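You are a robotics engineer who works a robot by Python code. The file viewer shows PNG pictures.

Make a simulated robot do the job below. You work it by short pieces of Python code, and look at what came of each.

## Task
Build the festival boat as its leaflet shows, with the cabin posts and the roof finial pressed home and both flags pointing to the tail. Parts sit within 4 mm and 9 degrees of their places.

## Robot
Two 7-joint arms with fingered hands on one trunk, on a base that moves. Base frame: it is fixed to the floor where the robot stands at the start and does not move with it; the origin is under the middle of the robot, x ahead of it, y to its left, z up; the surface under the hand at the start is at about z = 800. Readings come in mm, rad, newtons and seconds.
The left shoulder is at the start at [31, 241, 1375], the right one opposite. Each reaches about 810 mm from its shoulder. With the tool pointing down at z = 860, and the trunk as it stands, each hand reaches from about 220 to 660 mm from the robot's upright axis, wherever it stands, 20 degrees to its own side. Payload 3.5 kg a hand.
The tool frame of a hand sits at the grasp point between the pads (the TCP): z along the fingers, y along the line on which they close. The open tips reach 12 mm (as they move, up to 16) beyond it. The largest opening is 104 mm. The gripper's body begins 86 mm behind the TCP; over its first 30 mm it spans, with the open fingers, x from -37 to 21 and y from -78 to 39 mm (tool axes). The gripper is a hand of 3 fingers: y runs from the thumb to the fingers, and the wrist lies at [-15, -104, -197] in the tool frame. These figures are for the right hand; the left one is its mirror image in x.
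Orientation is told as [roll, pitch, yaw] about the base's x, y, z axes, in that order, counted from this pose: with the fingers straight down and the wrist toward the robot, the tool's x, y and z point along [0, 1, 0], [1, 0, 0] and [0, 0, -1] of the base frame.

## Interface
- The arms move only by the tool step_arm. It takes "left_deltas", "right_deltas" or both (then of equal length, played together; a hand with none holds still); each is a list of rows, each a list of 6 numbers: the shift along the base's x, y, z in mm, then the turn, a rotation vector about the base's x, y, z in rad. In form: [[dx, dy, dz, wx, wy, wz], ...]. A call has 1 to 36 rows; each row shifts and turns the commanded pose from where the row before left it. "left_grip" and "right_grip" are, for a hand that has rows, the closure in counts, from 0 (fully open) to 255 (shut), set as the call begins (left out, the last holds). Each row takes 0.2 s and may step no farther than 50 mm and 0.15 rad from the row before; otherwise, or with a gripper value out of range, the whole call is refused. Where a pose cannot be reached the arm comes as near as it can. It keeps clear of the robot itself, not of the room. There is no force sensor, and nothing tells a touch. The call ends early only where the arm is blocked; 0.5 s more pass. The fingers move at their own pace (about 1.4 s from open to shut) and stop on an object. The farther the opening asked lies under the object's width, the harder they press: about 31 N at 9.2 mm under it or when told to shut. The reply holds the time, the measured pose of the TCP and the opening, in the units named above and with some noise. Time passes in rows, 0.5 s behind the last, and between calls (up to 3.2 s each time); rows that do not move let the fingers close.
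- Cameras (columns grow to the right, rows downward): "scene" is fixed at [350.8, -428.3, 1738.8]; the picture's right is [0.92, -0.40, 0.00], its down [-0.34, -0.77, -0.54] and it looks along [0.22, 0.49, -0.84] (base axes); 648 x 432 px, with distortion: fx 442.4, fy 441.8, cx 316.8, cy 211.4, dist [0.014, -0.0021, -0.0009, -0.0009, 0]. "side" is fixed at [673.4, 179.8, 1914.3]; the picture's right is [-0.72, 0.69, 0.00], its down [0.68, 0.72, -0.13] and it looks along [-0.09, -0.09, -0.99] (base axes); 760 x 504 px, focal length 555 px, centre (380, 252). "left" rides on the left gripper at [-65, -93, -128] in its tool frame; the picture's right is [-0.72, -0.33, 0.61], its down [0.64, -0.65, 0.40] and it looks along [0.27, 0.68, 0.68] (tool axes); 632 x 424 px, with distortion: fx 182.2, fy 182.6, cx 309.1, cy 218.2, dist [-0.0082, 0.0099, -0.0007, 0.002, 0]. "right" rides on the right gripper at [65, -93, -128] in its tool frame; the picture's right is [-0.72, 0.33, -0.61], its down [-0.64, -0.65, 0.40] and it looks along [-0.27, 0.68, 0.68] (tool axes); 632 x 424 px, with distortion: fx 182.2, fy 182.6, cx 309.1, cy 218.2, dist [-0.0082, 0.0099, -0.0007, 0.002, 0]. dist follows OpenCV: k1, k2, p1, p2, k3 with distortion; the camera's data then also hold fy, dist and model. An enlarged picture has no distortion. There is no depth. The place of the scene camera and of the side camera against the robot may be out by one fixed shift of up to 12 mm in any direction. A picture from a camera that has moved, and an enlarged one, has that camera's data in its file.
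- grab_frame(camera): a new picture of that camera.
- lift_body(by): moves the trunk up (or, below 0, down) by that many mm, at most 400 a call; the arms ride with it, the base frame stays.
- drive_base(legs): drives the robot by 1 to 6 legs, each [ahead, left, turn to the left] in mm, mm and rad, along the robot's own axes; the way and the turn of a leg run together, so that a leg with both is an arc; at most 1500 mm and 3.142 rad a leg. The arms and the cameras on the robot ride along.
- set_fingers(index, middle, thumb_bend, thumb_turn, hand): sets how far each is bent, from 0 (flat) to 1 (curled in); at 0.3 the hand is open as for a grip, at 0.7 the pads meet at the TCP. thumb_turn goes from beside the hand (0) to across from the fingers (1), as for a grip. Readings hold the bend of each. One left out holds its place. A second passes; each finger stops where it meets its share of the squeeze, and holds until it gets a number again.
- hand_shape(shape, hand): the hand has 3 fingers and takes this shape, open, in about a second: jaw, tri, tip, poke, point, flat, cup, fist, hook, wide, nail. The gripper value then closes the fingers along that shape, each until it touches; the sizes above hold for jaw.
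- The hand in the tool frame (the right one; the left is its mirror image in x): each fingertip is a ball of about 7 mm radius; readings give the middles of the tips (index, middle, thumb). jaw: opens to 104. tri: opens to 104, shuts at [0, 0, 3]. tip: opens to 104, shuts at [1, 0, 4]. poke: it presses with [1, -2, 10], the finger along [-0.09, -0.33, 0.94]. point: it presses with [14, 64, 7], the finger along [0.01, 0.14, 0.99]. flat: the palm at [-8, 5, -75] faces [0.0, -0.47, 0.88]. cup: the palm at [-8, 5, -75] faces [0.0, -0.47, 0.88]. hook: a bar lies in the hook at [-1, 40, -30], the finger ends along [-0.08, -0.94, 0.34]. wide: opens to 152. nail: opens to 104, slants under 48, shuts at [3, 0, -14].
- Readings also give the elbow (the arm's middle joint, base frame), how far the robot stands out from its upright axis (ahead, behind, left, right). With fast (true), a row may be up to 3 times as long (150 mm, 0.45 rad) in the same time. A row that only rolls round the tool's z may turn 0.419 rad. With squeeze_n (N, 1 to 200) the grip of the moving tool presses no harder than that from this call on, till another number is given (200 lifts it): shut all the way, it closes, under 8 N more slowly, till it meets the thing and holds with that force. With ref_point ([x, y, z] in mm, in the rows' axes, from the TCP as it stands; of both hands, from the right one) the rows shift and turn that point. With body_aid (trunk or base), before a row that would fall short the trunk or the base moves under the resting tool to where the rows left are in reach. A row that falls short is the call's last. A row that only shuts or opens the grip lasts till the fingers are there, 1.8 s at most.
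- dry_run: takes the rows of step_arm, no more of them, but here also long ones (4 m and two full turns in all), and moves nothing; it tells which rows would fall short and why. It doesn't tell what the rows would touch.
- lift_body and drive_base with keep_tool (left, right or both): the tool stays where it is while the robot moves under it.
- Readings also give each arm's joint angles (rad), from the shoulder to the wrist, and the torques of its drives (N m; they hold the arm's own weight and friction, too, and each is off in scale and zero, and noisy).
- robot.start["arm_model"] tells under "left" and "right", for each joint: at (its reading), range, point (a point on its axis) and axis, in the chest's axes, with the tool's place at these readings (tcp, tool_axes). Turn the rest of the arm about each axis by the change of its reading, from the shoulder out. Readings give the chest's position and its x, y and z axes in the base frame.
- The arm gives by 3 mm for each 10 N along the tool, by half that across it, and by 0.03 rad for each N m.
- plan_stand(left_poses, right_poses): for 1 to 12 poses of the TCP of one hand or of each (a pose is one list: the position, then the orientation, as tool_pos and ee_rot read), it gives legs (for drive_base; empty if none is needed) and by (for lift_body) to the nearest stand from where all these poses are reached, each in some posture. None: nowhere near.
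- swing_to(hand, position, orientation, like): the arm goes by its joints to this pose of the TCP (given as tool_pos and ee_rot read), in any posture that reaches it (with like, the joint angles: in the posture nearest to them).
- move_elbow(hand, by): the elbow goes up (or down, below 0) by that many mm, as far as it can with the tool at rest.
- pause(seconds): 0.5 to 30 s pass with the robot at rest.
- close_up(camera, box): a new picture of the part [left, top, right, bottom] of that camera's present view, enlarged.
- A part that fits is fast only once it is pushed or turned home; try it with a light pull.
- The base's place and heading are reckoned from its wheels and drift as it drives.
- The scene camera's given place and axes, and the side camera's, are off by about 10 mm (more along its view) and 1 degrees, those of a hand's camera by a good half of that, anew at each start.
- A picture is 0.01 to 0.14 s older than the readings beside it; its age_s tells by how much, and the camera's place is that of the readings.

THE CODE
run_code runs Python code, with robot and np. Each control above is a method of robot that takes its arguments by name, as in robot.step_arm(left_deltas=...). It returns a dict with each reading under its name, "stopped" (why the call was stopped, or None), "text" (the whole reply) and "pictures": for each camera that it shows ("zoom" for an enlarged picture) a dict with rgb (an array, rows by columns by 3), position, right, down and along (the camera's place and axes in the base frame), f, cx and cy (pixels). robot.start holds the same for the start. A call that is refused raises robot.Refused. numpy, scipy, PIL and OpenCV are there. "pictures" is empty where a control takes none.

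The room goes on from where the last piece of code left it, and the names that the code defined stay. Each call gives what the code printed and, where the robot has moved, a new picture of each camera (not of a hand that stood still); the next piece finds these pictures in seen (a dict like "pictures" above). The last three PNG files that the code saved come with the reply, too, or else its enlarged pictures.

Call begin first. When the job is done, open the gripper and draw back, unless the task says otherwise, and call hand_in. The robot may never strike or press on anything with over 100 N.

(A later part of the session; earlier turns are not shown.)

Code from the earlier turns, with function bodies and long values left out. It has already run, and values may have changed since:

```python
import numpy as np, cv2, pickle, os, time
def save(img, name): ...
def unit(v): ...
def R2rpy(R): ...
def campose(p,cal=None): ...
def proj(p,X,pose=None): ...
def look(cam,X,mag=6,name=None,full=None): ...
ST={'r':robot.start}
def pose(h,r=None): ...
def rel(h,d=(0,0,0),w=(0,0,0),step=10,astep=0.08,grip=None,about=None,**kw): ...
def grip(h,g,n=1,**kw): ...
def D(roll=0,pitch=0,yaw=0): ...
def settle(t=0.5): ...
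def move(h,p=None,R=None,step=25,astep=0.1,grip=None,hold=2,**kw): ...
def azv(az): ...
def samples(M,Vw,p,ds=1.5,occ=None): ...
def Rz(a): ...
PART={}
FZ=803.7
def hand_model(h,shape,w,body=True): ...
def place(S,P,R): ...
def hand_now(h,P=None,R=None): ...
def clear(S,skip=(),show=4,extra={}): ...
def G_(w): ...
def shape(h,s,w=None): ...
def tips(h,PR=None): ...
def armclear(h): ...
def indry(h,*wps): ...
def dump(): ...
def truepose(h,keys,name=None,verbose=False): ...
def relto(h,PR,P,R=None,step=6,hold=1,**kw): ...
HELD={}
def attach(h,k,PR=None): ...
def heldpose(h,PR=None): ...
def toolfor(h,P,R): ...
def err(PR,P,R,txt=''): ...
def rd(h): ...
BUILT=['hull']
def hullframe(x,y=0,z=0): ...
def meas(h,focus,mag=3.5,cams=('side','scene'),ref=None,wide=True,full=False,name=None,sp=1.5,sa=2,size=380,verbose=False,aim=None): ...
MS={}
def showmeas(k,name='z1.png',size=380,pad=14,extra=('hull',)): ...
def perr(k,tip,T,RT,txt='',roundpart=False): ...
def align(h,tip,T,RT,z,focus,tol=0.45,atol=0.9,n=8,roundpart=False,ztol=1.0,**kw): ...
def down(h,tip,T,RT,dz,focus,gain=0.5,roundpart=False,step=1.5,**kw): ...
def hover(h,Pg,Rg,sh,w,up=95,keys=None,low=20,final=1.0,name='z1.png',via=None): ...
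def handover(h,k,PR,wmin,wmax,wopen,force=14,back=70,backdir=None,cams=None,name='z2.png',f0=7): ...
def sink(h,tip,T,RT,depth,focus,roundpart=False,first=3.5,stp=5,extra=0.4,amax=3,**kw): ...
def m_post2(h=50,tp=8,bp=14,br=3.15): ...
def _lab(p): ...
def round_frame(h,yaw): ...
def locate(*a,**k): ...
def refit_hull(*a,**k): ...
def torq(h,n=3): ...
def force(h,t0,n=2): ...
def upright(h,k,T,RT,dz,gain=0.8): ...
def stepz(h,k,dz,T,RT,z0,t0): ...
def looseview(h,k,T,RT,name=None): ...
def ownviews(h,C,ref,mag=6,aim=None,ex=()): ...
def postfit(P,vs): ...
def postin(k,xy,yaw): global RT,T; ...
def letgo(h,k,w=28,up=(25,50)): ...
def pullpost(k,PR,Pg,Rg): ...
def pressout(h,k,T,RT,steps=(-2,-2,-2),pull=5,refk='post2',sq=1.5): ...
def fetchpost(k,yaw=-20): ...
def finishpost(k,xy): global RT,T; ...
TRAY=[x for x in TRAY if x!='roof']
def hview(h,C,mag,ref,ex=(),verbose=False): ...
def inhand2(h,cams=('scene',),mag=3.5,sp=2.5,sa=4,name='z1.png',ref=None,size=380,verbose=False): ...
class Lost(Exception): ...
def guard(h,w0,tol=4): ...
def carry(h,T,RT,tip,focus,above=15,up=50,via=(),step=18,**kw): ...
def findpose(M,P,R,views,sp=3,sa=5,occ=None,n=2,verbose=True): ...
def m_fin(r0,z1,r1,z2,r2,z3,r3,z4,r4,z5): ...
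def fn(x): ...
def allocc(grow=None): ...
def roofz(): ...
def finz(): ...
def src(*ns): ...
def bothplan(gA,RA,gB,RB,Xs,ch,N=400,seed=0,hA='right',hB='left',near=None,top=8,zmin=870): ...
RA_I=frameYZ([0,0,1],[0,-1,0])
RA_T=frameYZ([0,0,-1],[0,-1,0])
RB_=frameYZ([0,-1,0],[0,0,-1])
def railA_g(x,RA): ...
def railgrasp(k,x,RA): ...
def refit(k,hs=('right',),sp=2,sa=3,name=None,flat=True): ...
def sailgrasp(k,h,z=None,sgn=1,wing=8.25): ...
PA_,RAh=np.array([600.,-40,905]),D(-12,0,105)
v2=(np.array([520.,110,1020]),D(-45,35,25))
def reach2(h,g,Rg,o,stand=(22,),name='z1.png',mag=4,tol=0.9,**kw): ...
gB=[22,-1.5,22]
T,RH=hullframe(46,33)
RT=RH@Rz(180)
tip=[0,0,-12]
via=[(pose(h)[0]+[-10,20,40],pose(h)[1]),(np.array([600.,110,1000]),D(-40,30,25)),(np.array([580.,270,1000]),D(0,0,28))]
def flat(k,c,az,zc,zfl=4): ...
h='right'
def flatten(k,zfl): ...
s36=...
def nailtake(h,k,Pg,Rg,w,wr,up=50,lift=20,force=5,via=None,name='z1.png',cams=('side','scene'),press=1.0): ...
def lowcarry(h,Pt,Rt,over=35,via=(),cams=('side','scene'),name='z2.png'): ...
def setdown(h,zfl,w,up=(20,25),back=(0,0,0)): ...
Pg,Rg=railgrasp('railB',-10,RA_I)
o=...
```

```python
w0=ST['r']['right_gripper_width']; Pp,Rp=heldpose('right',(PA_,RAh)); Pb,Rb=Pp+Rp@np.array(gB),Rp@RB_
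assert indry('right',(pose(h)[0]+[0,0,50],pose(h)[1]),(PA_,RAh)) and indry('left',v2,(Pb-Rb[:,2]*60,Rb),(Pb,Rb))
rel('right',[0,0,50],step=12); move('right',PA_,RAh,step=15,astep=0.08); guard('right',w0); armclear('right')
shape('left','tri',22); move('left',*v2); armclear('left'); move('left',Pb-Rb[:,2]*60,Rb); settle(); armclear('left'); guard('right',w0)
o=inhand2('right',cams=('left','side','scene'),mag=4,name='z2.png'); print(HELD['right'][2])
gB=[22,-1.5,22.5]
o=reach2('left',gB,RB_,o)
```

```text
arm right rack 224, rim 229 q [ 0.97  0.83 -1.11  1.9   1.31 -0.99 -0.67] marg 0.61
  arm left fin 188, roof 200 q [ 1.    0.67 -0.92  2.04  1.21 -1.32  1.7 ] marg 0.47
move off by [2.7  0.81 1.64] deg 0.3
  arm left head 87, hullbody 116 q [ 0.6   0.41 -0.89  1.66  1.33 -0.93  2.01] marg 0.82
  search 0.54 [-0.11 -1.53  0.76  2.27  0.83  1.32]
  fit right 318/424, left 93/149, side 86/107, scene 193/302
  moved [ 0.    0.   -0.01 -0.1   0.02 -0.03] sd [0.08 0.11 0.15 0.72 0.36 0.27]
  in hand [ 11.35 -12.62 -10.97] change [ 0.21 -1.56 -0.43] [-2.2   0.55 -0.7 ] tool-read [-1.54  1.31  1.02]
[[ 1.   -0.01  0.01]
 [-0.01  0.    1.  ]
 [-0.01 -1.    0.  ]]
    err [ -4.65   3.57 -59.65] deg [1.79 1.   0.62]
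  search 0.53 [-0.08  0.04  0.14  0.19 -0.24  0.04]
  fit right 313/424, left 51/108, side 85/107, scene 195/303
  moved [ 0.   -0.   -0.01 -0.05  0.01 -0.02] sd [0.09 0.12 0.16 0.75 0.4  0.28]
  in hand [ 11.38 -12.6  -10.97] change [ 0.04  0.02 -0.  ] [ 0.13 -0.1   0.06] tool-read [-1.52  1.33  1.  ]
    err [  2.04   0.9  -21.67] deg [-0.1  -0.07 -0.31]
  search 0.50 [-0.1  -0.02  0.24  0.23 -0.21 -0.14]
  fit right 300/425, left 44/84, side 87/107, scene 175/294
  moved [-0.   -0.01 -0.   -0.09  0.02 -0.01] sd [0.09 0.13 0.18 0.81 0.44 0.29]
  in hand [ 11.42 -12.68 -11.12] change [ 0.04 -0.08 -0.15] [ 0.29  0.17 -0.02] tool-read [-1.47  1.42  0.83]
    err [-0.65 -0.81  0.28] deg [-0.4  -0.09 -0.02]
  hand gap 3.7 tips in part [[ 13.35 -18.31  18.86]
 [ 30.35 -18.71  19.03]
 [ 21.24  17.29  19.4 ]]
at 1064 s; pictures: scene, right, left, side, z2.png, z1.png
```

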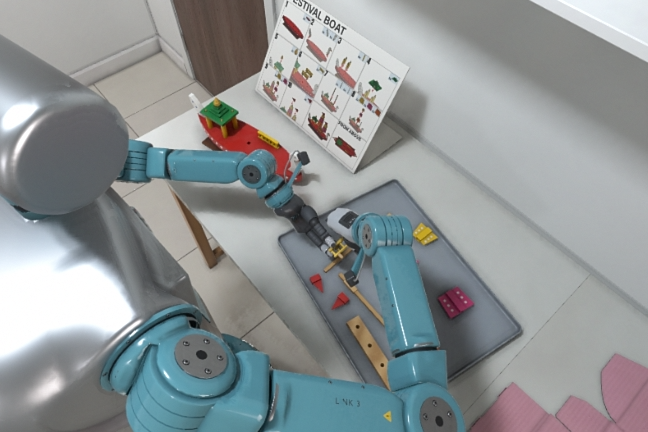

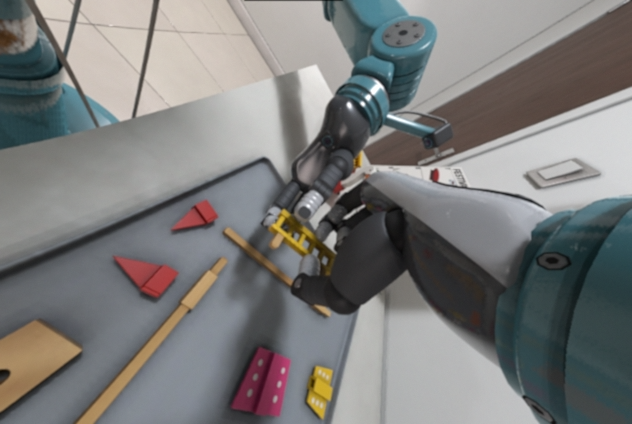

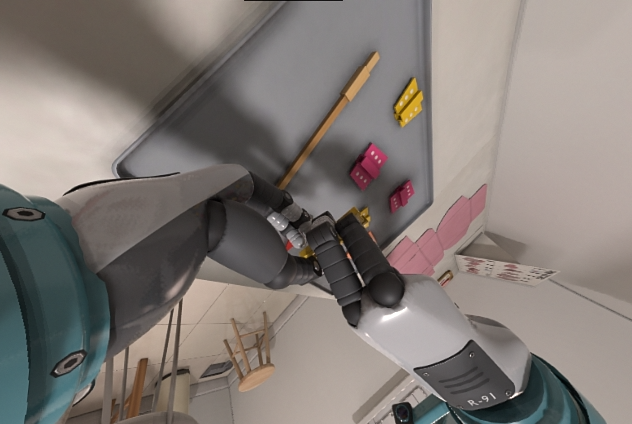

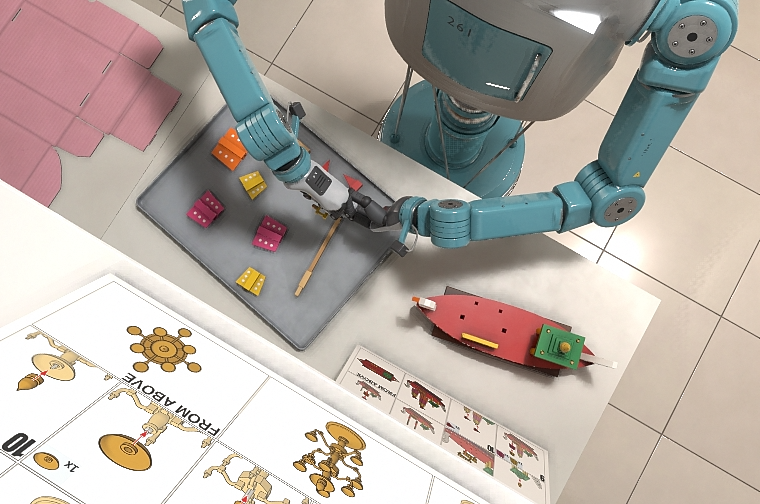

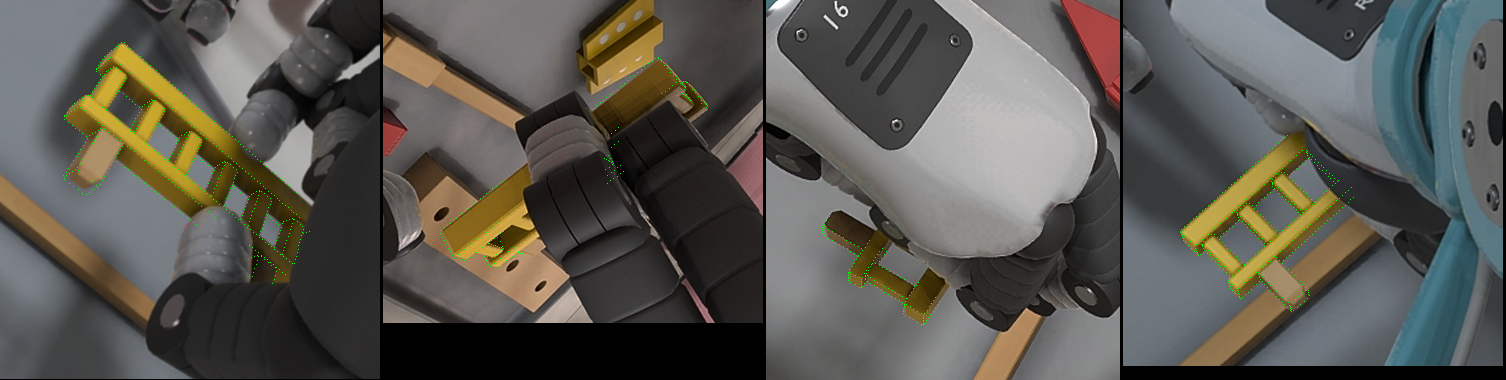

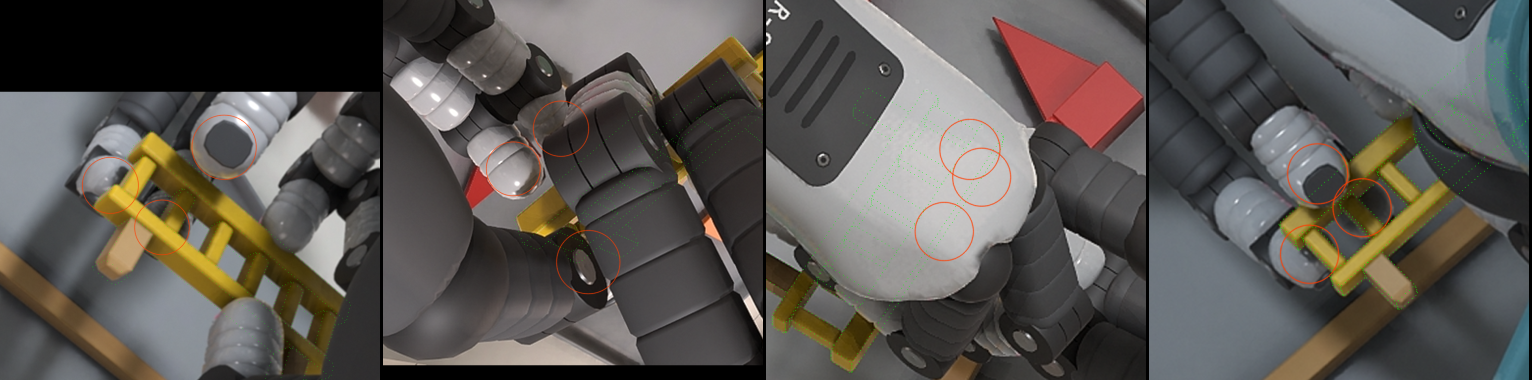

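```python
grip('left',255,n=4,squeeze_n=7); rd('left'); assert 1.5<ST['r']['left_gripper_width']<6
attach('left','railB',o['left']); grip('right',G_(31)); HELD.pop('right'); rd('left')
rel('right',-pose('right')[1][:,2]*22,step=6); rel('right',-pose('right')[1][:,2]*30+azv(-75)*25,step=12); grip('left',255,n=2,squeeze_n=9); settle(1); rd('left')
o=inhand2('left',cams=('right','side','scene'),mag=4,name='z1.png',sp=2,sa=5); print(HELD['left'][2]); M,P,R=PART['railB']; tp=(tips('left',o['left'])-P)@R; print(tp)
assert (np.abs(tp[:,2]-19)<2).all()
move('right',[680,-260,980],D(0,0,50)); armclear('right')
h='left'; T,RH=hullframe(46,-33); RT=RH@Rz(180); tip=[0,0,-12]
via=[(pose(h)[0]+[-10,20,40],pose(h)[1]),(np.array([590.,110,1000]),D(-40,30,25)),(np.array([550.,260,1000]),D(0,0,28))]
ok=carry(h,T,RT,tip,[0,0,2],above=15,up=45,via=via,ref=[b for b in BUILT if b!='railA']); perr('railB',tip,T,RT)
```

```text
left w 4.5 [[-8.7, 9.2, 4.4], [9.1, 8.3, 4.3], [0.4, -10.3, 5.1]]
  left w 4.5 [[-8.7, 9.2, 4.4], [9.1, 8.3, 4.3], [0.4, -10.3, 5.1]]
  left w 5.1 [[-8.7, 9.2, 4.4], [9.4, 7.5, 2.6], [-1.7, -10.1, 2.3]]
  search 0.52 [-0.35  0.84  0.24 -0.83  1.33 -3.75]
  fit left 266/345, right 280/457, side 191/296, scene 225/312
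  moved [-0.   -0.   -0.   -0.01 -0.    0.  ] sd [0.08 0.08 0.09 0.52 0.34 0.22]
  in hand [-20.81  -1.22  21.38] change [ 0.51 -0.37 -0.87] [ 1.37  3.49 -1.74] tool-read [-0.55  0.2  -0.53]
[[ 1.   -0.03 -0.06]
 [-0.03 -1.    0.03]
 [-0.06 -0.03 -1.  ]]
[[ 12.84 -10.28  16.53]
 [ 31.06  -9.09  17.15]
 [ 20.52   8.85  17.57]]
Traceback (most recent call last):
  File "code129", line 5, in <module>
    assert (np.abs(tp[:,2]-19)<2).all()
           ~~~~~~~~~~~~~~~~~~~~~~~~~~^^
AssertionError
at 1072 s; pictures: scene, right, left, side, z1.png
```

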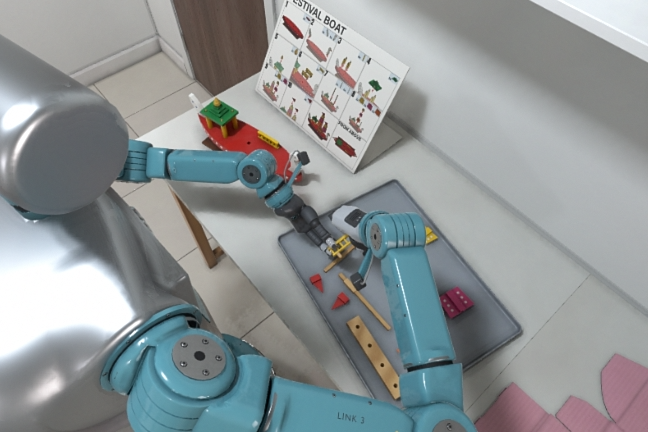

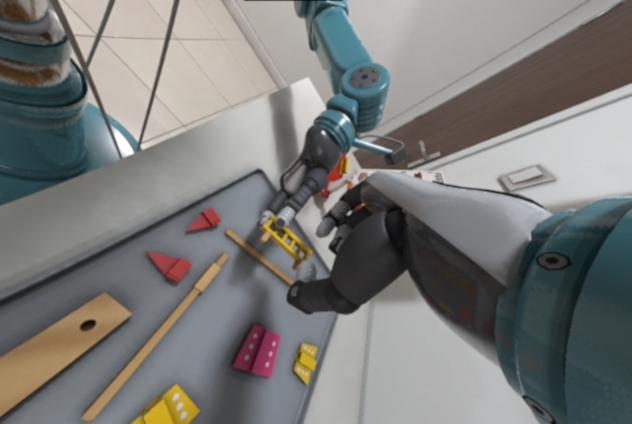

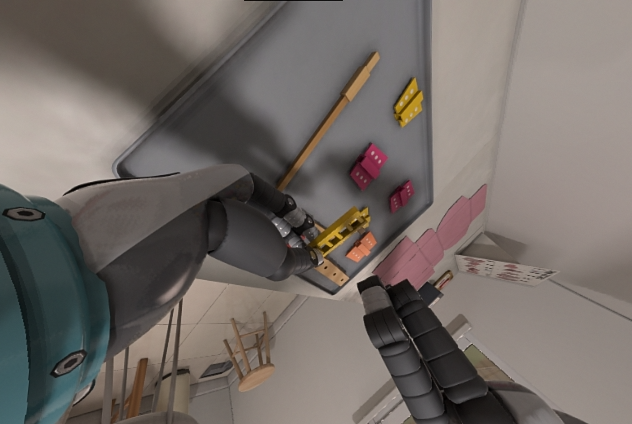

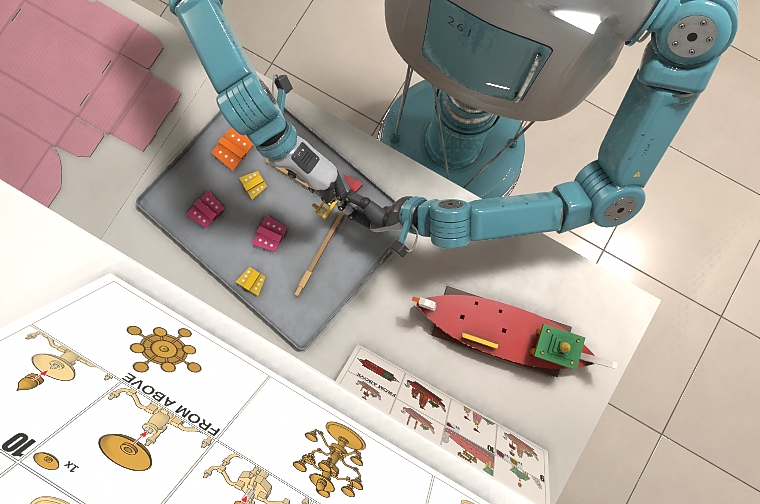

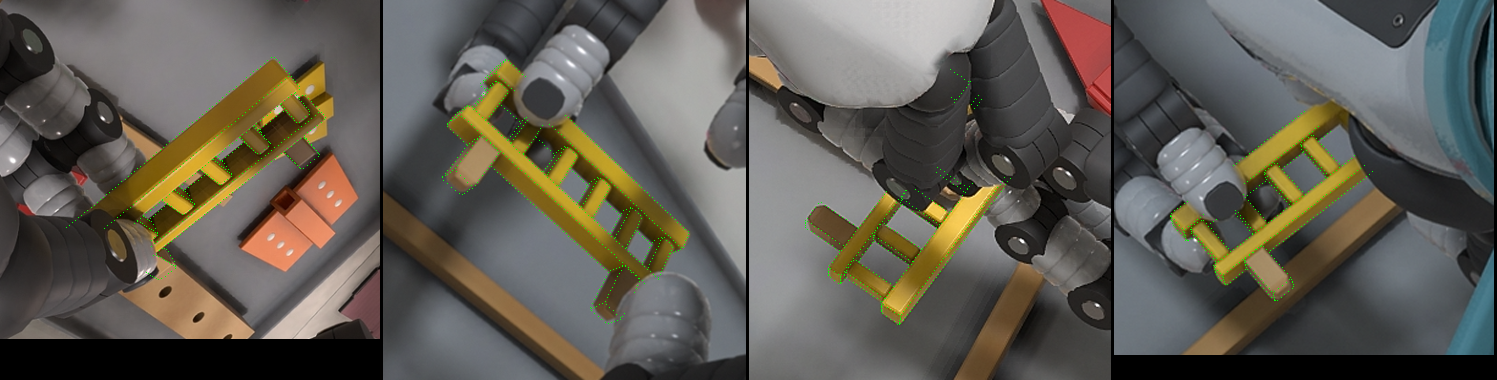

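```python
settle(6); rd('left'); o=inhand2('left',cams=('right','side','scene'),mag=4,name=None,sp=2,sa=4); M,P,R=PART['railB']; tp=(tips('left',o['left'])-P)@R; print(tp)
assert (tp[:,2]<21).all() and (tp[:,2]>15).all()
move('right',[680,-260,980],D(0,0,50)); armclear('right')
h='left'; T,RH=hullframe(46,-33); RT=RH@Rz(180); tip=[0,0,-12]; REF=[b for b in BUILT if b!='railA']
via=[(pose(h)[0]+[-10,20,40],pose(h)[1]),(np.array([590.,110,1000]),D(-40,30,25)),(np.array([550.,260,1000]),D(0,0,28))]
ok=carry(h,T,RT,tip,[0,0,2],above=15,up=45,via=via,ref=REF); perr('railB',tip,T,RT)
```

```text
left w 3.2 [[-9.0, 7.6, 4.0], [8.9, 8.1, 4.0], [-0.2, -10.7, 3.3]]
  search 0.53 [-0.44 -0.67  0.93  0.62 -1.74 -0.23]
  fit left 273/348, right 295/460, side 194/294, scene 234/316
  moved [ 0.   -0.   -0.   -0.03 -0.01 -0.01] sd [0.08 0.08 0.09 0.51 0.34 0.22]
  in hand [-20.36  -2.19  21.95] change [ 0.45 -0.97  0.57] [0.39 0.33 1.86] tool-read [-0.53  0.2  -0.63]
[[12.6  -9.12 17.48]
 [30.46 -9.6  16.27]
 [21.36  9.21 16.9 ]]
move off by [2.77 2.28 0.86] deg 0.4
  arm right rack 310, O 314 q [ 0.86  1.42 -0.87  1.95  1.47 -0.85 -0.07] marg 0.56
  tool [492.38 321.22 897.76] [-3.93 -2.09 28.43]
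  clear hullbody 9.2, railA 28.2, roof 44.1, post1 53.5
move off by [-2.27 -2.56  1.66] deg 0.2
  arm left fin 163, roof 169 q [ 1.03  1.04 -1.35  2.12  0.46 -1.21  1.41] marg 0.39
  fit left 143/181, left 777/1243
  cam corr [ 0.01  0.06 -0.02  0.02  0.02 -0.04] sd [0.26 0.24 0.24 0.07 0.07 0.04]
  search 0.54 [-0.7  -0.02 -0.42  0.28  1.82 -1.16]
  fit left 454/568, side 209/360, scene 287/546
  moved [-0.03 -0.02  0.03 -0.02  0.13  0.04] sd [0.08 0.1  0.16 0.39 0.38 0.24]
   tip [ 1.4   2.42 14.95] deg [ 2.16 -0.88 -1.53] | slip [ 0.25  1.02 -0.41] [ 2.1  -0.76 -1.53]
at 1092 s; pictures: scene, right, left, side, z2.png
```

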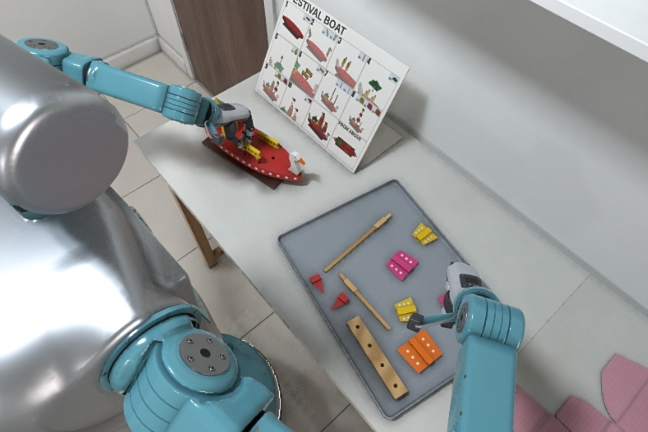

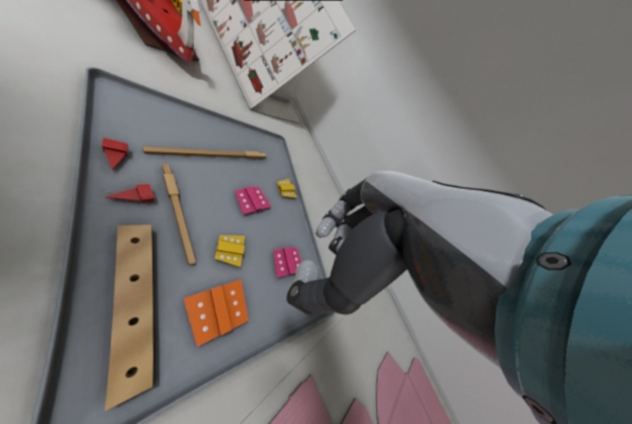

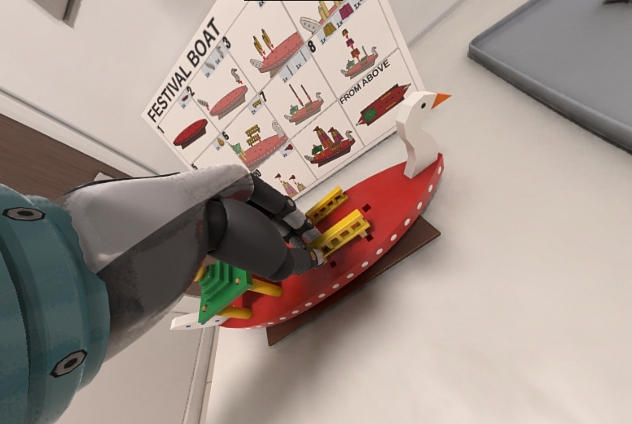

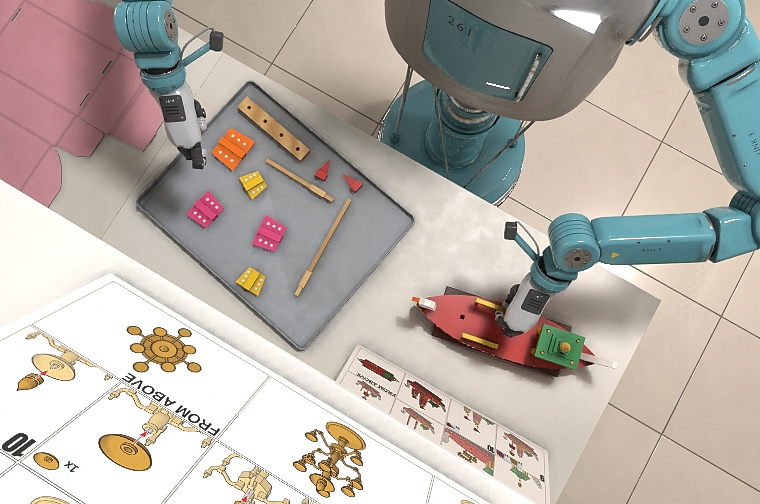

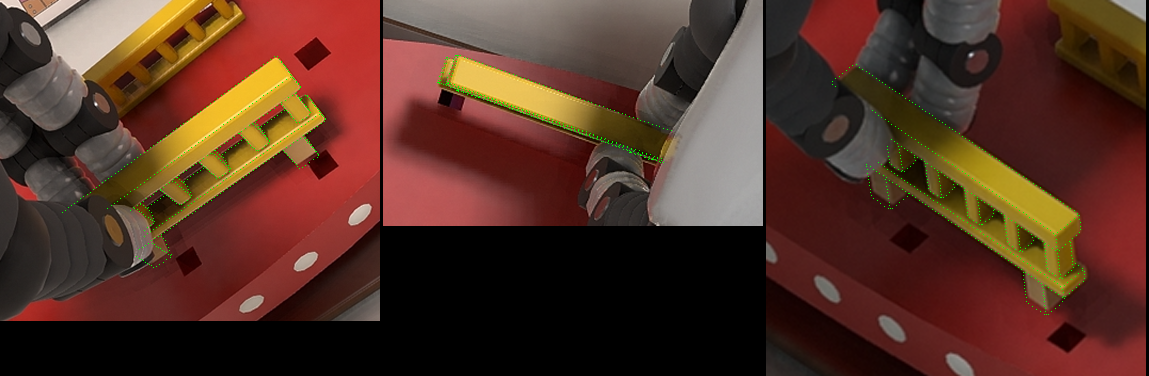

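```python
align(h,tip,T,RT,5,[0,0,2],tol=1.0,atol=1.0,n=3,ztol=2,ref=REF)
ok=align(h,tip,T,RT,2.5,[0,0,2],tol=0.6,atol=1.0,n=8,ref=REF); print(ok)
if ok: print(sink(h,tip,T,RT,11.9,[0,0,2],stp=4,ref=REF))
showmeas('railB','z2.png'); rd(h)
```

```text
0 tip [ 1.4   2.42 14.95] deg [ 2.16 -0.88 -1.53] | slip [ 0.25  1.02 -0.41] [ 2.1  -0.76 -1.53]
  1 tip [-0.09  0.48  5.83] deg [-0.61  0.15  0.17] | slip [ 0.09 -0.07  0.09] [-0.48 -0.31  0.04]
  0 tip [-0.09  0.48  5.83] deg [-0.61  0.15  0.17] | slip [ 0.09 -0.07  0.09] [-0.48 -0.31  0.04]
  1 tip [-1.51 -0.52  2.24] deg [-0.53  0.32  0.06] | slip [-0.04  0.13  0.16] [ 0.07  0.08 -0.06]
  2 tip [ 1.18 -0.07  1.86] deg [-0.26  0.32  0.12] | slip [-0.04 -0.02 -0.12] [0.18 0.02 0.07]
  3 tip [-0.47  0.13  3.15] deg [-0.7   0.2   0.19] | slip [0.05 0.01 0.15] [-0.35 -0.12  0.01]
True
  start tip [-0.47  0.13  3.15] deg [-0.7   0.2   0.19] | slip [0.05 0.01 0.15] [-0.35 -0.12  0.01]
  down 3.0 of 5.2 tip [-0.25 -0.95  0.14] deg [-1.31  0.53 -0.4 ] | slip [ 0.02 -0.23  0.24] [-0.53  0.36 -0.58]
  down 4.5 of 2.0 tip [ 0.45  1.18 -4.35] deg [0.79 0.67 0.48] | slip [-0.18  0.13 -0.26] [1.98 0.1  0.97]
  down 3.5 of 4.0 tip [ 1.38 -0.95 -7.84] deg [ 0.45 -0.16  1.38] | slip [ 0.81 -0.46 -1.11] [-0.35 -0.81  0.82]
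  down 1.0 of 4.0 tip [ 0.9  -1.02 -8.83] deg [ 0.36 -1.25  2.19] | slip [ 0.58 -0.42 -0.73] [ 0.11 -1.08  0.85]
  down 1.1 of 0.7 tip [ 0.45 -1.2  -9.97] deg [ 0.71 -2.12  4.13] | slip [ 0.15 -0.37 -0.5 ] [ 0.4  -0.89  1.95]
  hung up
False
  left w 1.5 [[-8.2, 6.1, 2.7], [9.0, 6.9, 4.2], [0.4, -7.3, 2.2]]
at 1101 s; pictures: scene, left, side, z2.png
```

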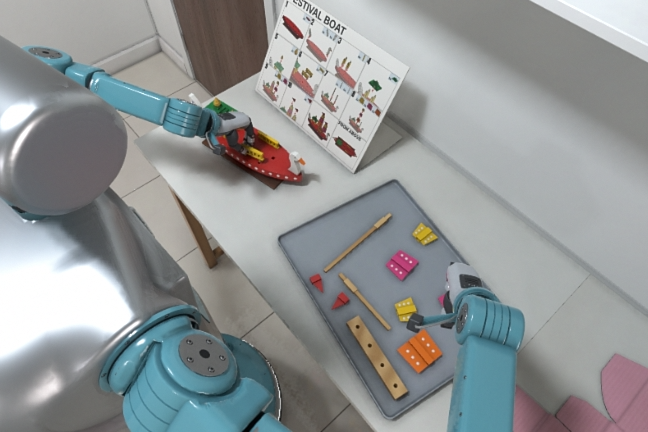

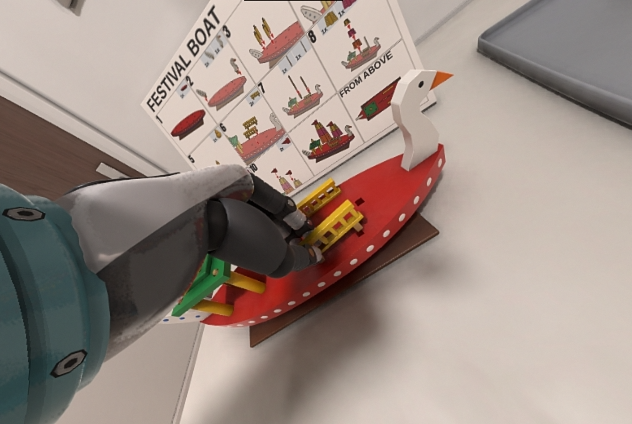

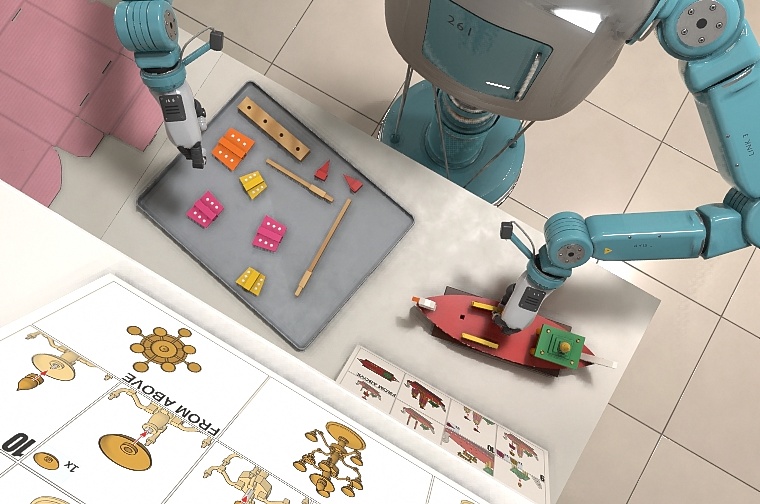

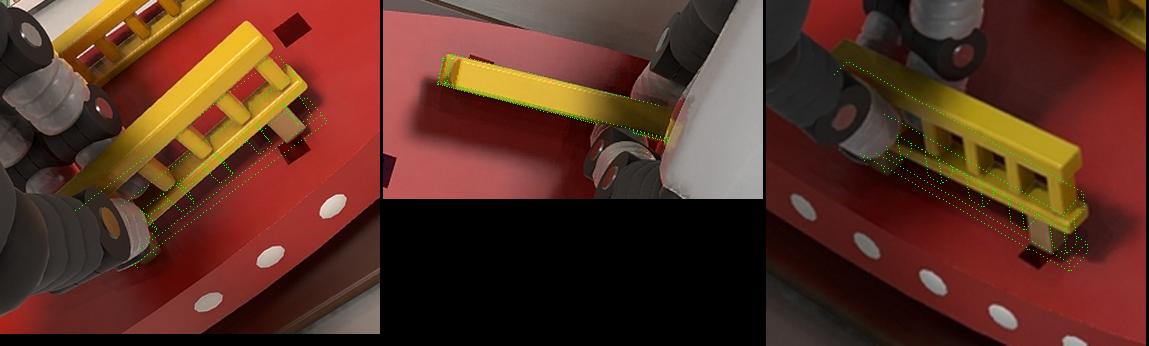

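```python
refit_hull(sp=2); T,RH=hullframe(46,-33); RT=RH@Rz(180)
k,p_,r_=HELD[h]; PRr=pose(h); P,R=heldpose(h); PART[k]=[PART[k][0],P+[0,0,9.5],R]; attach(h,k)
meas(h,[0,0,2],full=True,sp=3,sa=5,verbose=True,name='z1.png',ref=REF,size=520); e,a=perr('railB',tip,T,RT)
M,P,R=PART[k]; print((tips(h,MS['PR'])-P)@R); print(HELD[h])
for x in(-24,24): print(x,RT.T@(P+R@[x,0,-12]-T)-[x,0,0])
```

```text
hull moved [0.02 0.57 0.  ] deg -0.28
  fit left 77/106, left 496/1025
  cam corr [-0.18 -1.04  0.2  -0.01  0.02 -0.09] sd [0.29 0.27 0.27 0.08 0.08 0.06]
  search 0.54 [ 0.55 -0.59  1.81 -5.89 -0.17  1.07]
  fit left 440/551, side 156/233, scene 292/598
  moved [-0.05 -0.05  0.06 -0.06  0.13  0.03] sd [0.11 0.12 0.16 0.41 0.44 0.27]
   tip [-3.09  0.29  2.03] deg [4.42 3.61 4.99] | slip [-1.81  1.05  2.07] [3.94 5.61 0.58]
[[12.84 -7.29 10.77]
 [29.89 -9.39  8.95]
 [22.21  5.46  8.96]]
['railB', array([-21.17,  -2.02,  12.69]), array([[ 1.  , -0.06, -0.03],
       [-0.06, -0.99,  0.15],
       [-0.04, -0.15, -0.99]])]
-24 [-2.95 -1.85  3.46]
24 [-3.22  2.43  0.6 ]
at 1101 s; pictures: z1.png
```

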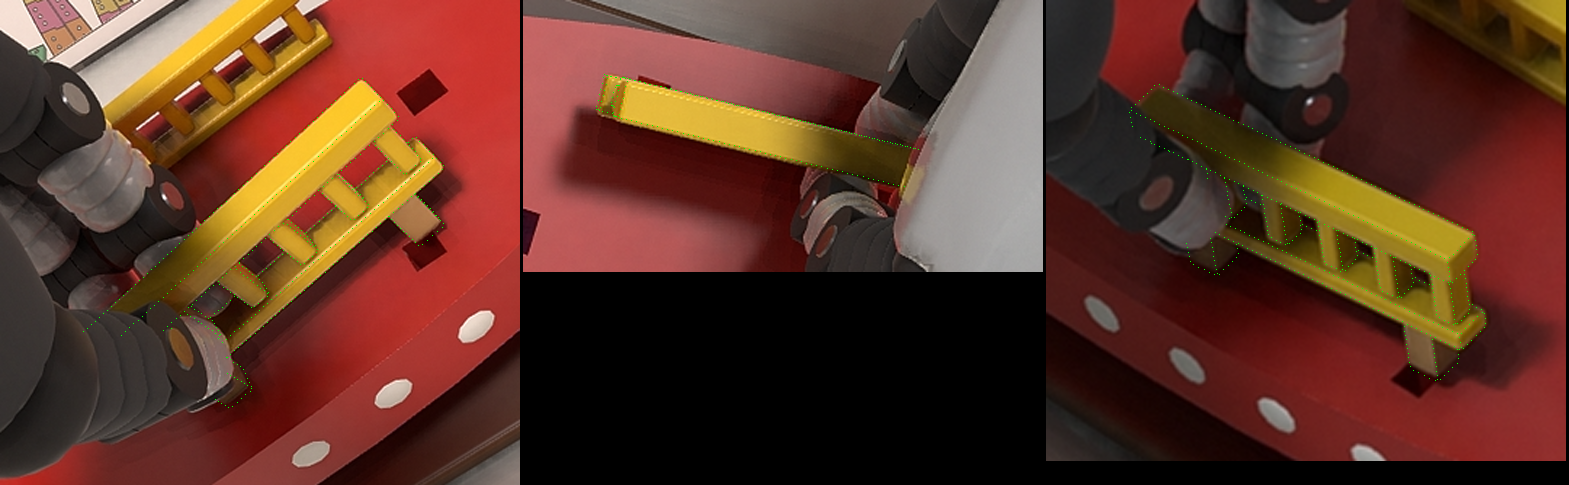

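```python
rel(h,[0,0,5],step=1.5); settle(); rd(h); refit_hull(sp=1.5); T,RH=hullframe(46,-33); RT=RH@Rz(180)
kw=dict(full=True,sp=2,sa=3,ref=REF)
meas(h,[0,0,2],**kw)
ok=align(h,tip,T,RT,6,[0,0,2],tol=1.0,atol=1.0,n=4,ztol=2,**kw); showmeas('railB','z1.png',size=480); rd(h)
print(clear(hand_now(h,MS['PR'][0]-[0,0,18],MS['PR'][1]),skip=['railB'])[:1])
```

```text
left w 2.1 [[-7.9, 6.5, 2.9], [8.6, 6.3, 4.2], [0.4, -7.3, 2.2]]
  hull moved [ 0.02  0.05 -0.  ] deg -0.00
  search 0.51 [-0.16  0.12  0.68 -2.18 -1.02  0.01]
  0 tip [-3.36  1.    3.24] deg [4.5  6.06 4.93] | slip [-0.31 -0.01  0.4 ] [-0.06  2.42 -0.31]
  search 0.56 [-0.03 -0.08 -0.58  0.56  1.26  1.36]
  1 tip [1.72 0.8  4.46] deg [ 1.52 -1.78  1.2 ] | slip [ 0.14  0.24 -0.82] [ 1.42 -1.39  1.3 ]
  search 0.53 [ 0.04  0.13  0.23  0.4  -0.8   0.19]
  2 tip [-0.08 -0.45  6.43] deg [-1.27  0.21  0.16] | slip [-0.   -0.18  0.27] [-1.24 -0.04 -0.25]
  search 0.56 [ 0.14  0.1   0.01 -0.17  0.28  0.35]
  3 tip [-0.18 -0.47  5.23] deg [ 1.31 -0.15 -0.22] | slip [-0.01  0.22 -0.17] [1.56 0.11 0.2 ]
  search 0.55 [ 0.11 -0.02  0.08  0.34 -0.98  0.15]
  4 tip [-0.36 -0.42  6.43] deg [-1.13  0.29 -0.09] | slip [ 0.01 -0.15  0.2 ] [-1.48 -0.05  0.04]
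  left w 0.0 [[-7.7, 5.6, 3.7], [8.6, 6.3, 4.2], [1.1, -6.6, 2.1]]
  clear hullbody 1.9, railA 29.4, roof 49.0, table 52.1
[('hullbody', np.float64(1.8923621946056057))]
at 1106 s; pictures: scene, left, side, z1.png
```

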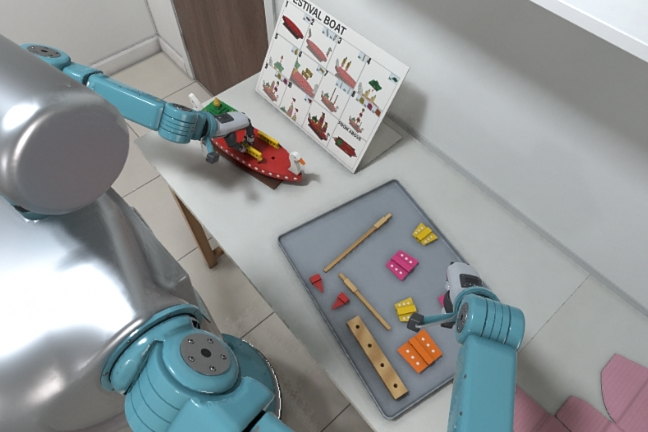

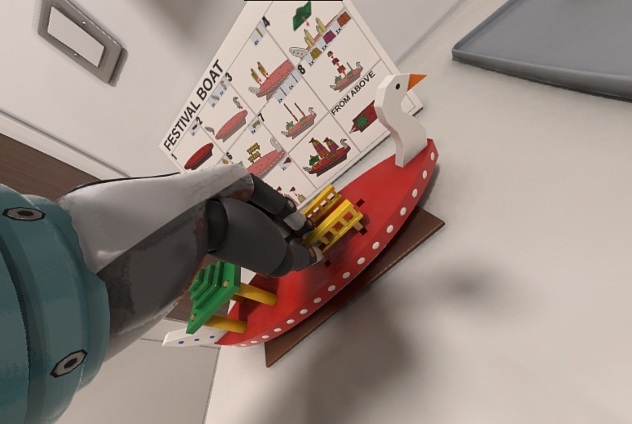

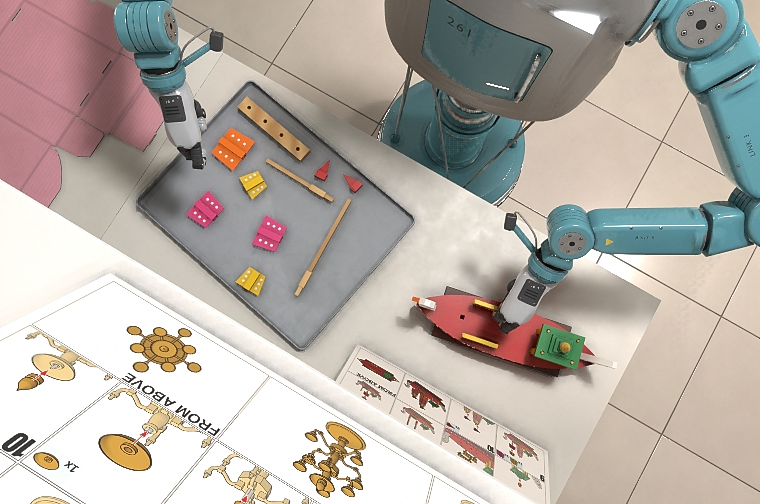

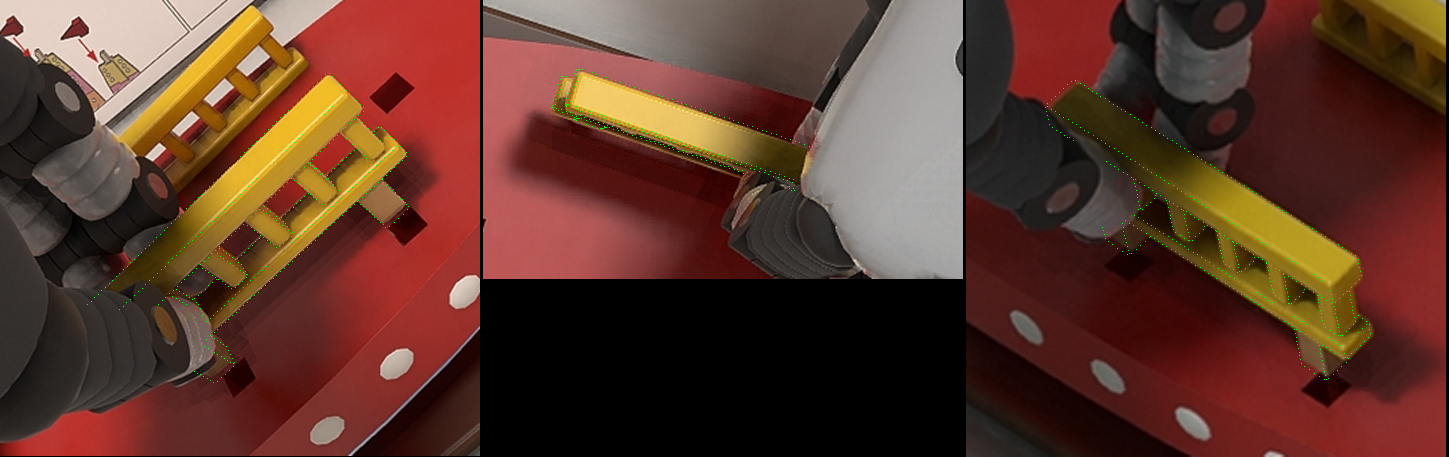

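```python
s37='''
def enter(h,tip,T,RT,focus,z=1.8,tol=0.55,atol=1.5,dip=3.6,tries=3,roundpart=False,**kw):
    "aligns just above T, dips straight down; lifts again where the part does not follow"
    k=HELD[h][0]
    for t in range(tries):
        if not align(h,tip,T,RT,z,focus,tol=tol,atol=atol,n=8,roundpart=roundpart,**kw): print('  not aligned'); return False
        z0=(RT.T@(PART[k][1]+PART[k][2]@np.asarray(tip,float)-T))[2]; p0=MS['PR'][0][2]
        e,a=down(h,tip,T,RT,z0+dip-1,focus,gain=0.3,roundpart=roundpart,**kw)
        if e[2]<-1.3: return True
        if p0-MS['PR'][0][2]<z0+1.3:
            e,a=down(h,tip,T,RT,1.5,focus,gain=0.3,roundpart=roundpart,**kw)
            if e[2]<-1.3: return True
        rel(h,[0,0,dip+0.5],step=2); settle(); meas(h,focus,**kw)
    return False
'''
open('tb37.py','w').write(s37); exec(s37)
ok=enter(h,tip,T,RT,[0,0,2],**kw); print(ok); showmeas('railB','z1.png',size=480); rd(h)
```

```text
0 tip [-0.36 -0.42  6.43] deg [-1.13  0.29 -0.09] | slip [ 0.01 -0.15  0.2 ] [-1.48 -0.05  0.04]
  search 0.55 [ 0.28  0.13 -0.18 -0.31  0.63  0.04]
  1 tip [-0.06  0.73  1.99] deg [-1.15  0.31 -0.35] | slip [-0.01 -0.16 -0.16] [ 0.08 -0.01 -0.17]
  search 0.54 [-0.49 -0.46  0.48  0.06 -0.01  0.38]
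  2 tip [-0.01 -0.62  1.21] deg [-2.25  0.52 -0.09] | slip [-0.1   0.56  0.72] [-1.08  0.21  0.14]
  search 0.56 [ 0.6   0.32 -0.58 -0.59  1.33  0.13]
  3 tip [-0.68  0.71  2.2 ] deg [ 2.03 -0.31  0.36] | slip [ 0.1  -0.43 -0.85] [ 2.11 -0.19  0.02]
  search 0.54 [ 0.15  0.15  0.05 -0.07 -0.56  0.06]
  4 tip [ 0.52 -0.14  1.25] deg [-0.17 -0.05 -0.22] | slip [-0.02 -0.22 -0.12] [-0.13  0.15 -0.08]
  search 0.54 [ 0.02  0.21  0.34  1.26 -0.44 -0.05]
  down 0.8 of 3.9 tip [ 0.49 -0.03  0.47] deg [-0.94 -0.89 -0.35] | slip [0.26 0.16 0.51] [-0.73 -0.91 -0.12]
  search 0.55 [-0.07  0.39 -0.07  0.22 -0.26  0.18]
  down 0.1 of 1.5 tip [ 0.46 -0.21  0.36] deg [-1.56 -1.01 -0.54] | slip [ 0.34 -0.    0.09] [-0.55 -0.12 -0.15]
  search 0.56 [ 0.14 -0.35  0.06 -0.33 -0.67  1.43]
  0 tip [ 0.89 -0.08  0.37] deg [-0.73 -0.35  0.54] | slip [-0.37  0.17 -0.15] [0.59 0.76 0.99]
  search 0.53 [ 0.69  0.4  -0.49  0.23 -0.23  0.62]
  1 tip [ 0.08 -0.03  1.37] deg [-1.95 -0.69  0.77] | slip [-0.01 -1.04 -0.58] [-1.25 -0.29  0.27]
  search 0.55 [-0.38 -0.51  0.35 -0.44  0.7  -0.23]
  2 tip [-0.92  0.47  2.27] deg [ 0.65  0.17 -0.24] | slip [-0.4   0.95  0.41] [ 1.   -0.01 -0.28]
  search 0.54 [ 0.21 -0.04  0.05 -0.09  0.03  0.4 ]
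  3 tip [-0.35 -0.34  2.09] deg [ 1.36  0.32 -0.26] | slip [-0.04 -0.13 -0.04] [0.59 0.25 0.09]
  search 0.54 [0.06 0.16 0.48 0.3  0.29 0.19]
  down 1.3 of 4.7 tip [-0.18 -0.6   0.78] deg [ 1.25  0.13 -0.31] | slip [ 0.19 -0.17  0.52] [ 0.16 -0.27  0.07]
  search 0.53 [-0.12 -0.28  0.24  1.06 -1.37  0.29]
  down 0.3 of 1.5 tip [ 0.58 -1.87  0.49] deg [-1.32  0.18 -0.33] | slip [-0.06 -0.18  0.28] [-2.54 -0.03 -0.04]
  search 0.53 [ 0.71  0.17 -0.77  0.15  0.04  0.79]
  0 tip [-0.03 -1.34  0.69] deg [-1.37  0.01  0.03] | slip [-0.1  -0.58 -0.66] [-0.32 -0.05  0.33]
  search 0.56 [ 0.19 -0.   -0.15 -0.57  0.61  0.51]
  1 tip [0.06 0.51 0.07] deg [-0.23  0.43  0.29] | slip [-0.08 -0.02 -0.41] [1.04 0.39 0.22]
  search 0.55 [-0.56 -0.45  0.68  0.11  0.15  0.27]
  2 tip [0.38 0.6  1.53] deg [0.89 0.36 0.23] | slip [-0.05  1.16  0.59] [ 1.2  -0.07 -0.1 ]
  search 0.54 [ 0.93  0.38 -0.1   0.09 -0.91 -0.31]
  3 tip [-0.91 -0.14  2.89] deg [ 0.79  0.87 -0.27] | slip [-0.11 -0.68 -0.07] [-0.03  0.47 -0.46]
  search 0.53 [ 0.26  0.16  0.   -0.02 -0.21  0.07]
  4 tip [ 0.27 -0.28  1.72] deg [ 1.39  0.7  -0.18] | slip [ 0.04 -0.06  0.03] [ 0.58 -0.08  0.12]
  search 0.52 [-0.2  -0.05  0.36  1.29 -0.94  0.14]
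  down 0.8 of 4.3 tip [ 0.52 -0.45  0.91] deg [ 1.03  0.12 -0.11] | slip [0.22 0.42 0.5 ] [-0.21 -0.68 -0.02]
  search 0.51 [-0.32  0.04  0.16  0.5  -1.35 -0.31]
  down -0.1 of 1.5 tip [ 0.39 -0.42  1.02] deg [-0.71  0.13 -0.4 ] | slip [0.22 0.28 0.39] [-1.68  0.01 -0.31]
  search 0.55 [ 0.01 -0.37 -0.09 -0.65 -1.11 -0.58]
False
  left w 1.7 [[-9.4, 4.8, 3.8], [9.1, 6.2, 3.5], [0.2, -8.9, 2.1]]
at 1126 s; pictures: scene, left, side, z1.png
```

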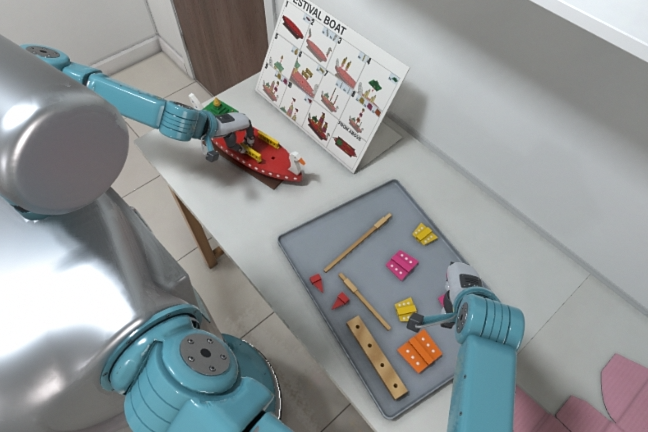

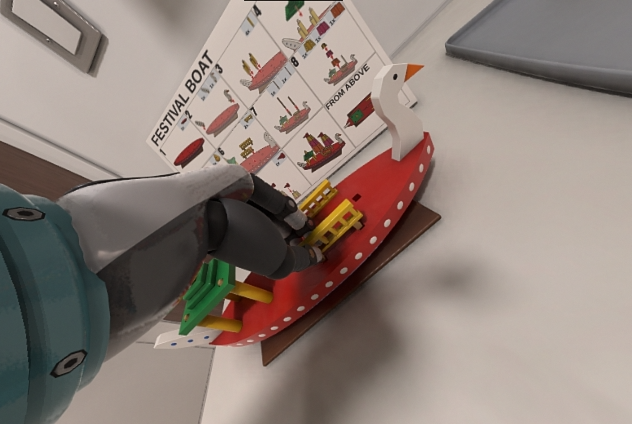

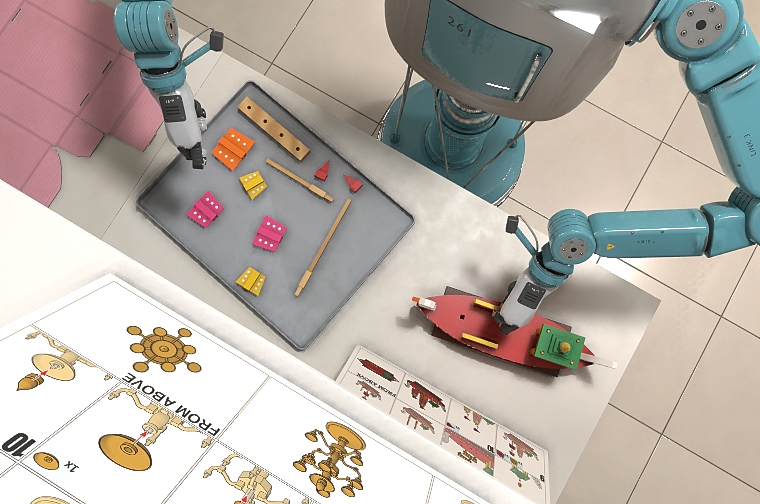

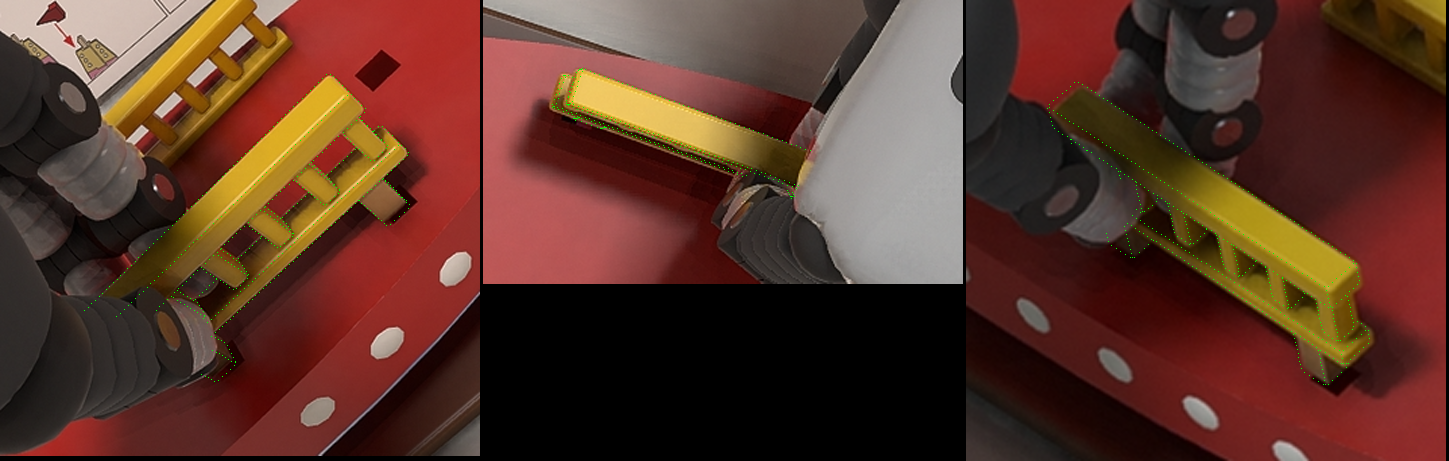

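```python
perr('railB',tip,T,RT)
rel(h,[0,0,3],step=1.5); settle(); refit_hull(sp=1.5); T,RH=hullframe(46,-33); RT=RH@Rz(180); meas(h,[0,0,2],**kw); perr('railB',tip,T,RT)
def crop(v,X,half=12,size=460,items=(),occ=None):
    o,Rc=campose(v); u=proj(v,np.asarray(X,float)); k=half*v['f']/((X-o)@Rc[:,2]); s=size/(2*k)
    A=np.array([[s,0,size/2-s*u[0]],[0,s,size/2-s*u[1]]]); im=cv2.warpAffine(v['rgb'],A,(size,size),flags=cv2.INTER_CUBIC)
    im=np.clip(255*(im/255.)**0.65,0,255).astype(np.uint8)
    for n,(M,P,R) in enumerate(items):
        Vw=M[0]@R.T+P; I,t=samples(M,Vw,v,0.7,occ); E=M[1]
        if len(I):
            for q in proj(v,Vw[E[I,0]]*(1-t[:,None])+Vw[E[I,1]]*t[:,None]):
                q=A[:,:2]@q+A[:,2]; cv2.circle(im,(int(round(q[0])),int(round(q[1]))),1,[(0,255,0),(0,220,255)][n%2],-1)
    return im
own=MS['views'][0]; ims=[];ims2=[]
for x in(70,22):
    X=hullframe(x,-33,4)[0]; v=look(h,X,6); v['W']=own['W']; sc=look('scene',X,10)
    for q in(v,sc): ims.append(crop(q,X,items=[PART['railB'],PART['hull']])); ims2.append(crop(q,X))
save(np.vstack([np.hstack(ims),np.hstack(ims2)]),'z1.png')
```

```text
tip [1.83 0.01 0.56] deg [-0.97  1.   -1.3 ] | slip [-0.3   0.18 -0.08] [-0.53  0.99 -0.73]
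  hull moved [-0.01 -0.01  0.  ] deg -0.01
  search 0.54 [ 1.17  0.51 -0.72 -0.22  0.62  1.76]
   tip [ 0.02 -0.4   3.68] deg [0.75 0.85 0.61] | slip [ 0.01 -0.89 -0.55] [ 1.75 -0.19  1.91]
at 1127 s; pictures: scene, left, side, z1.png
```

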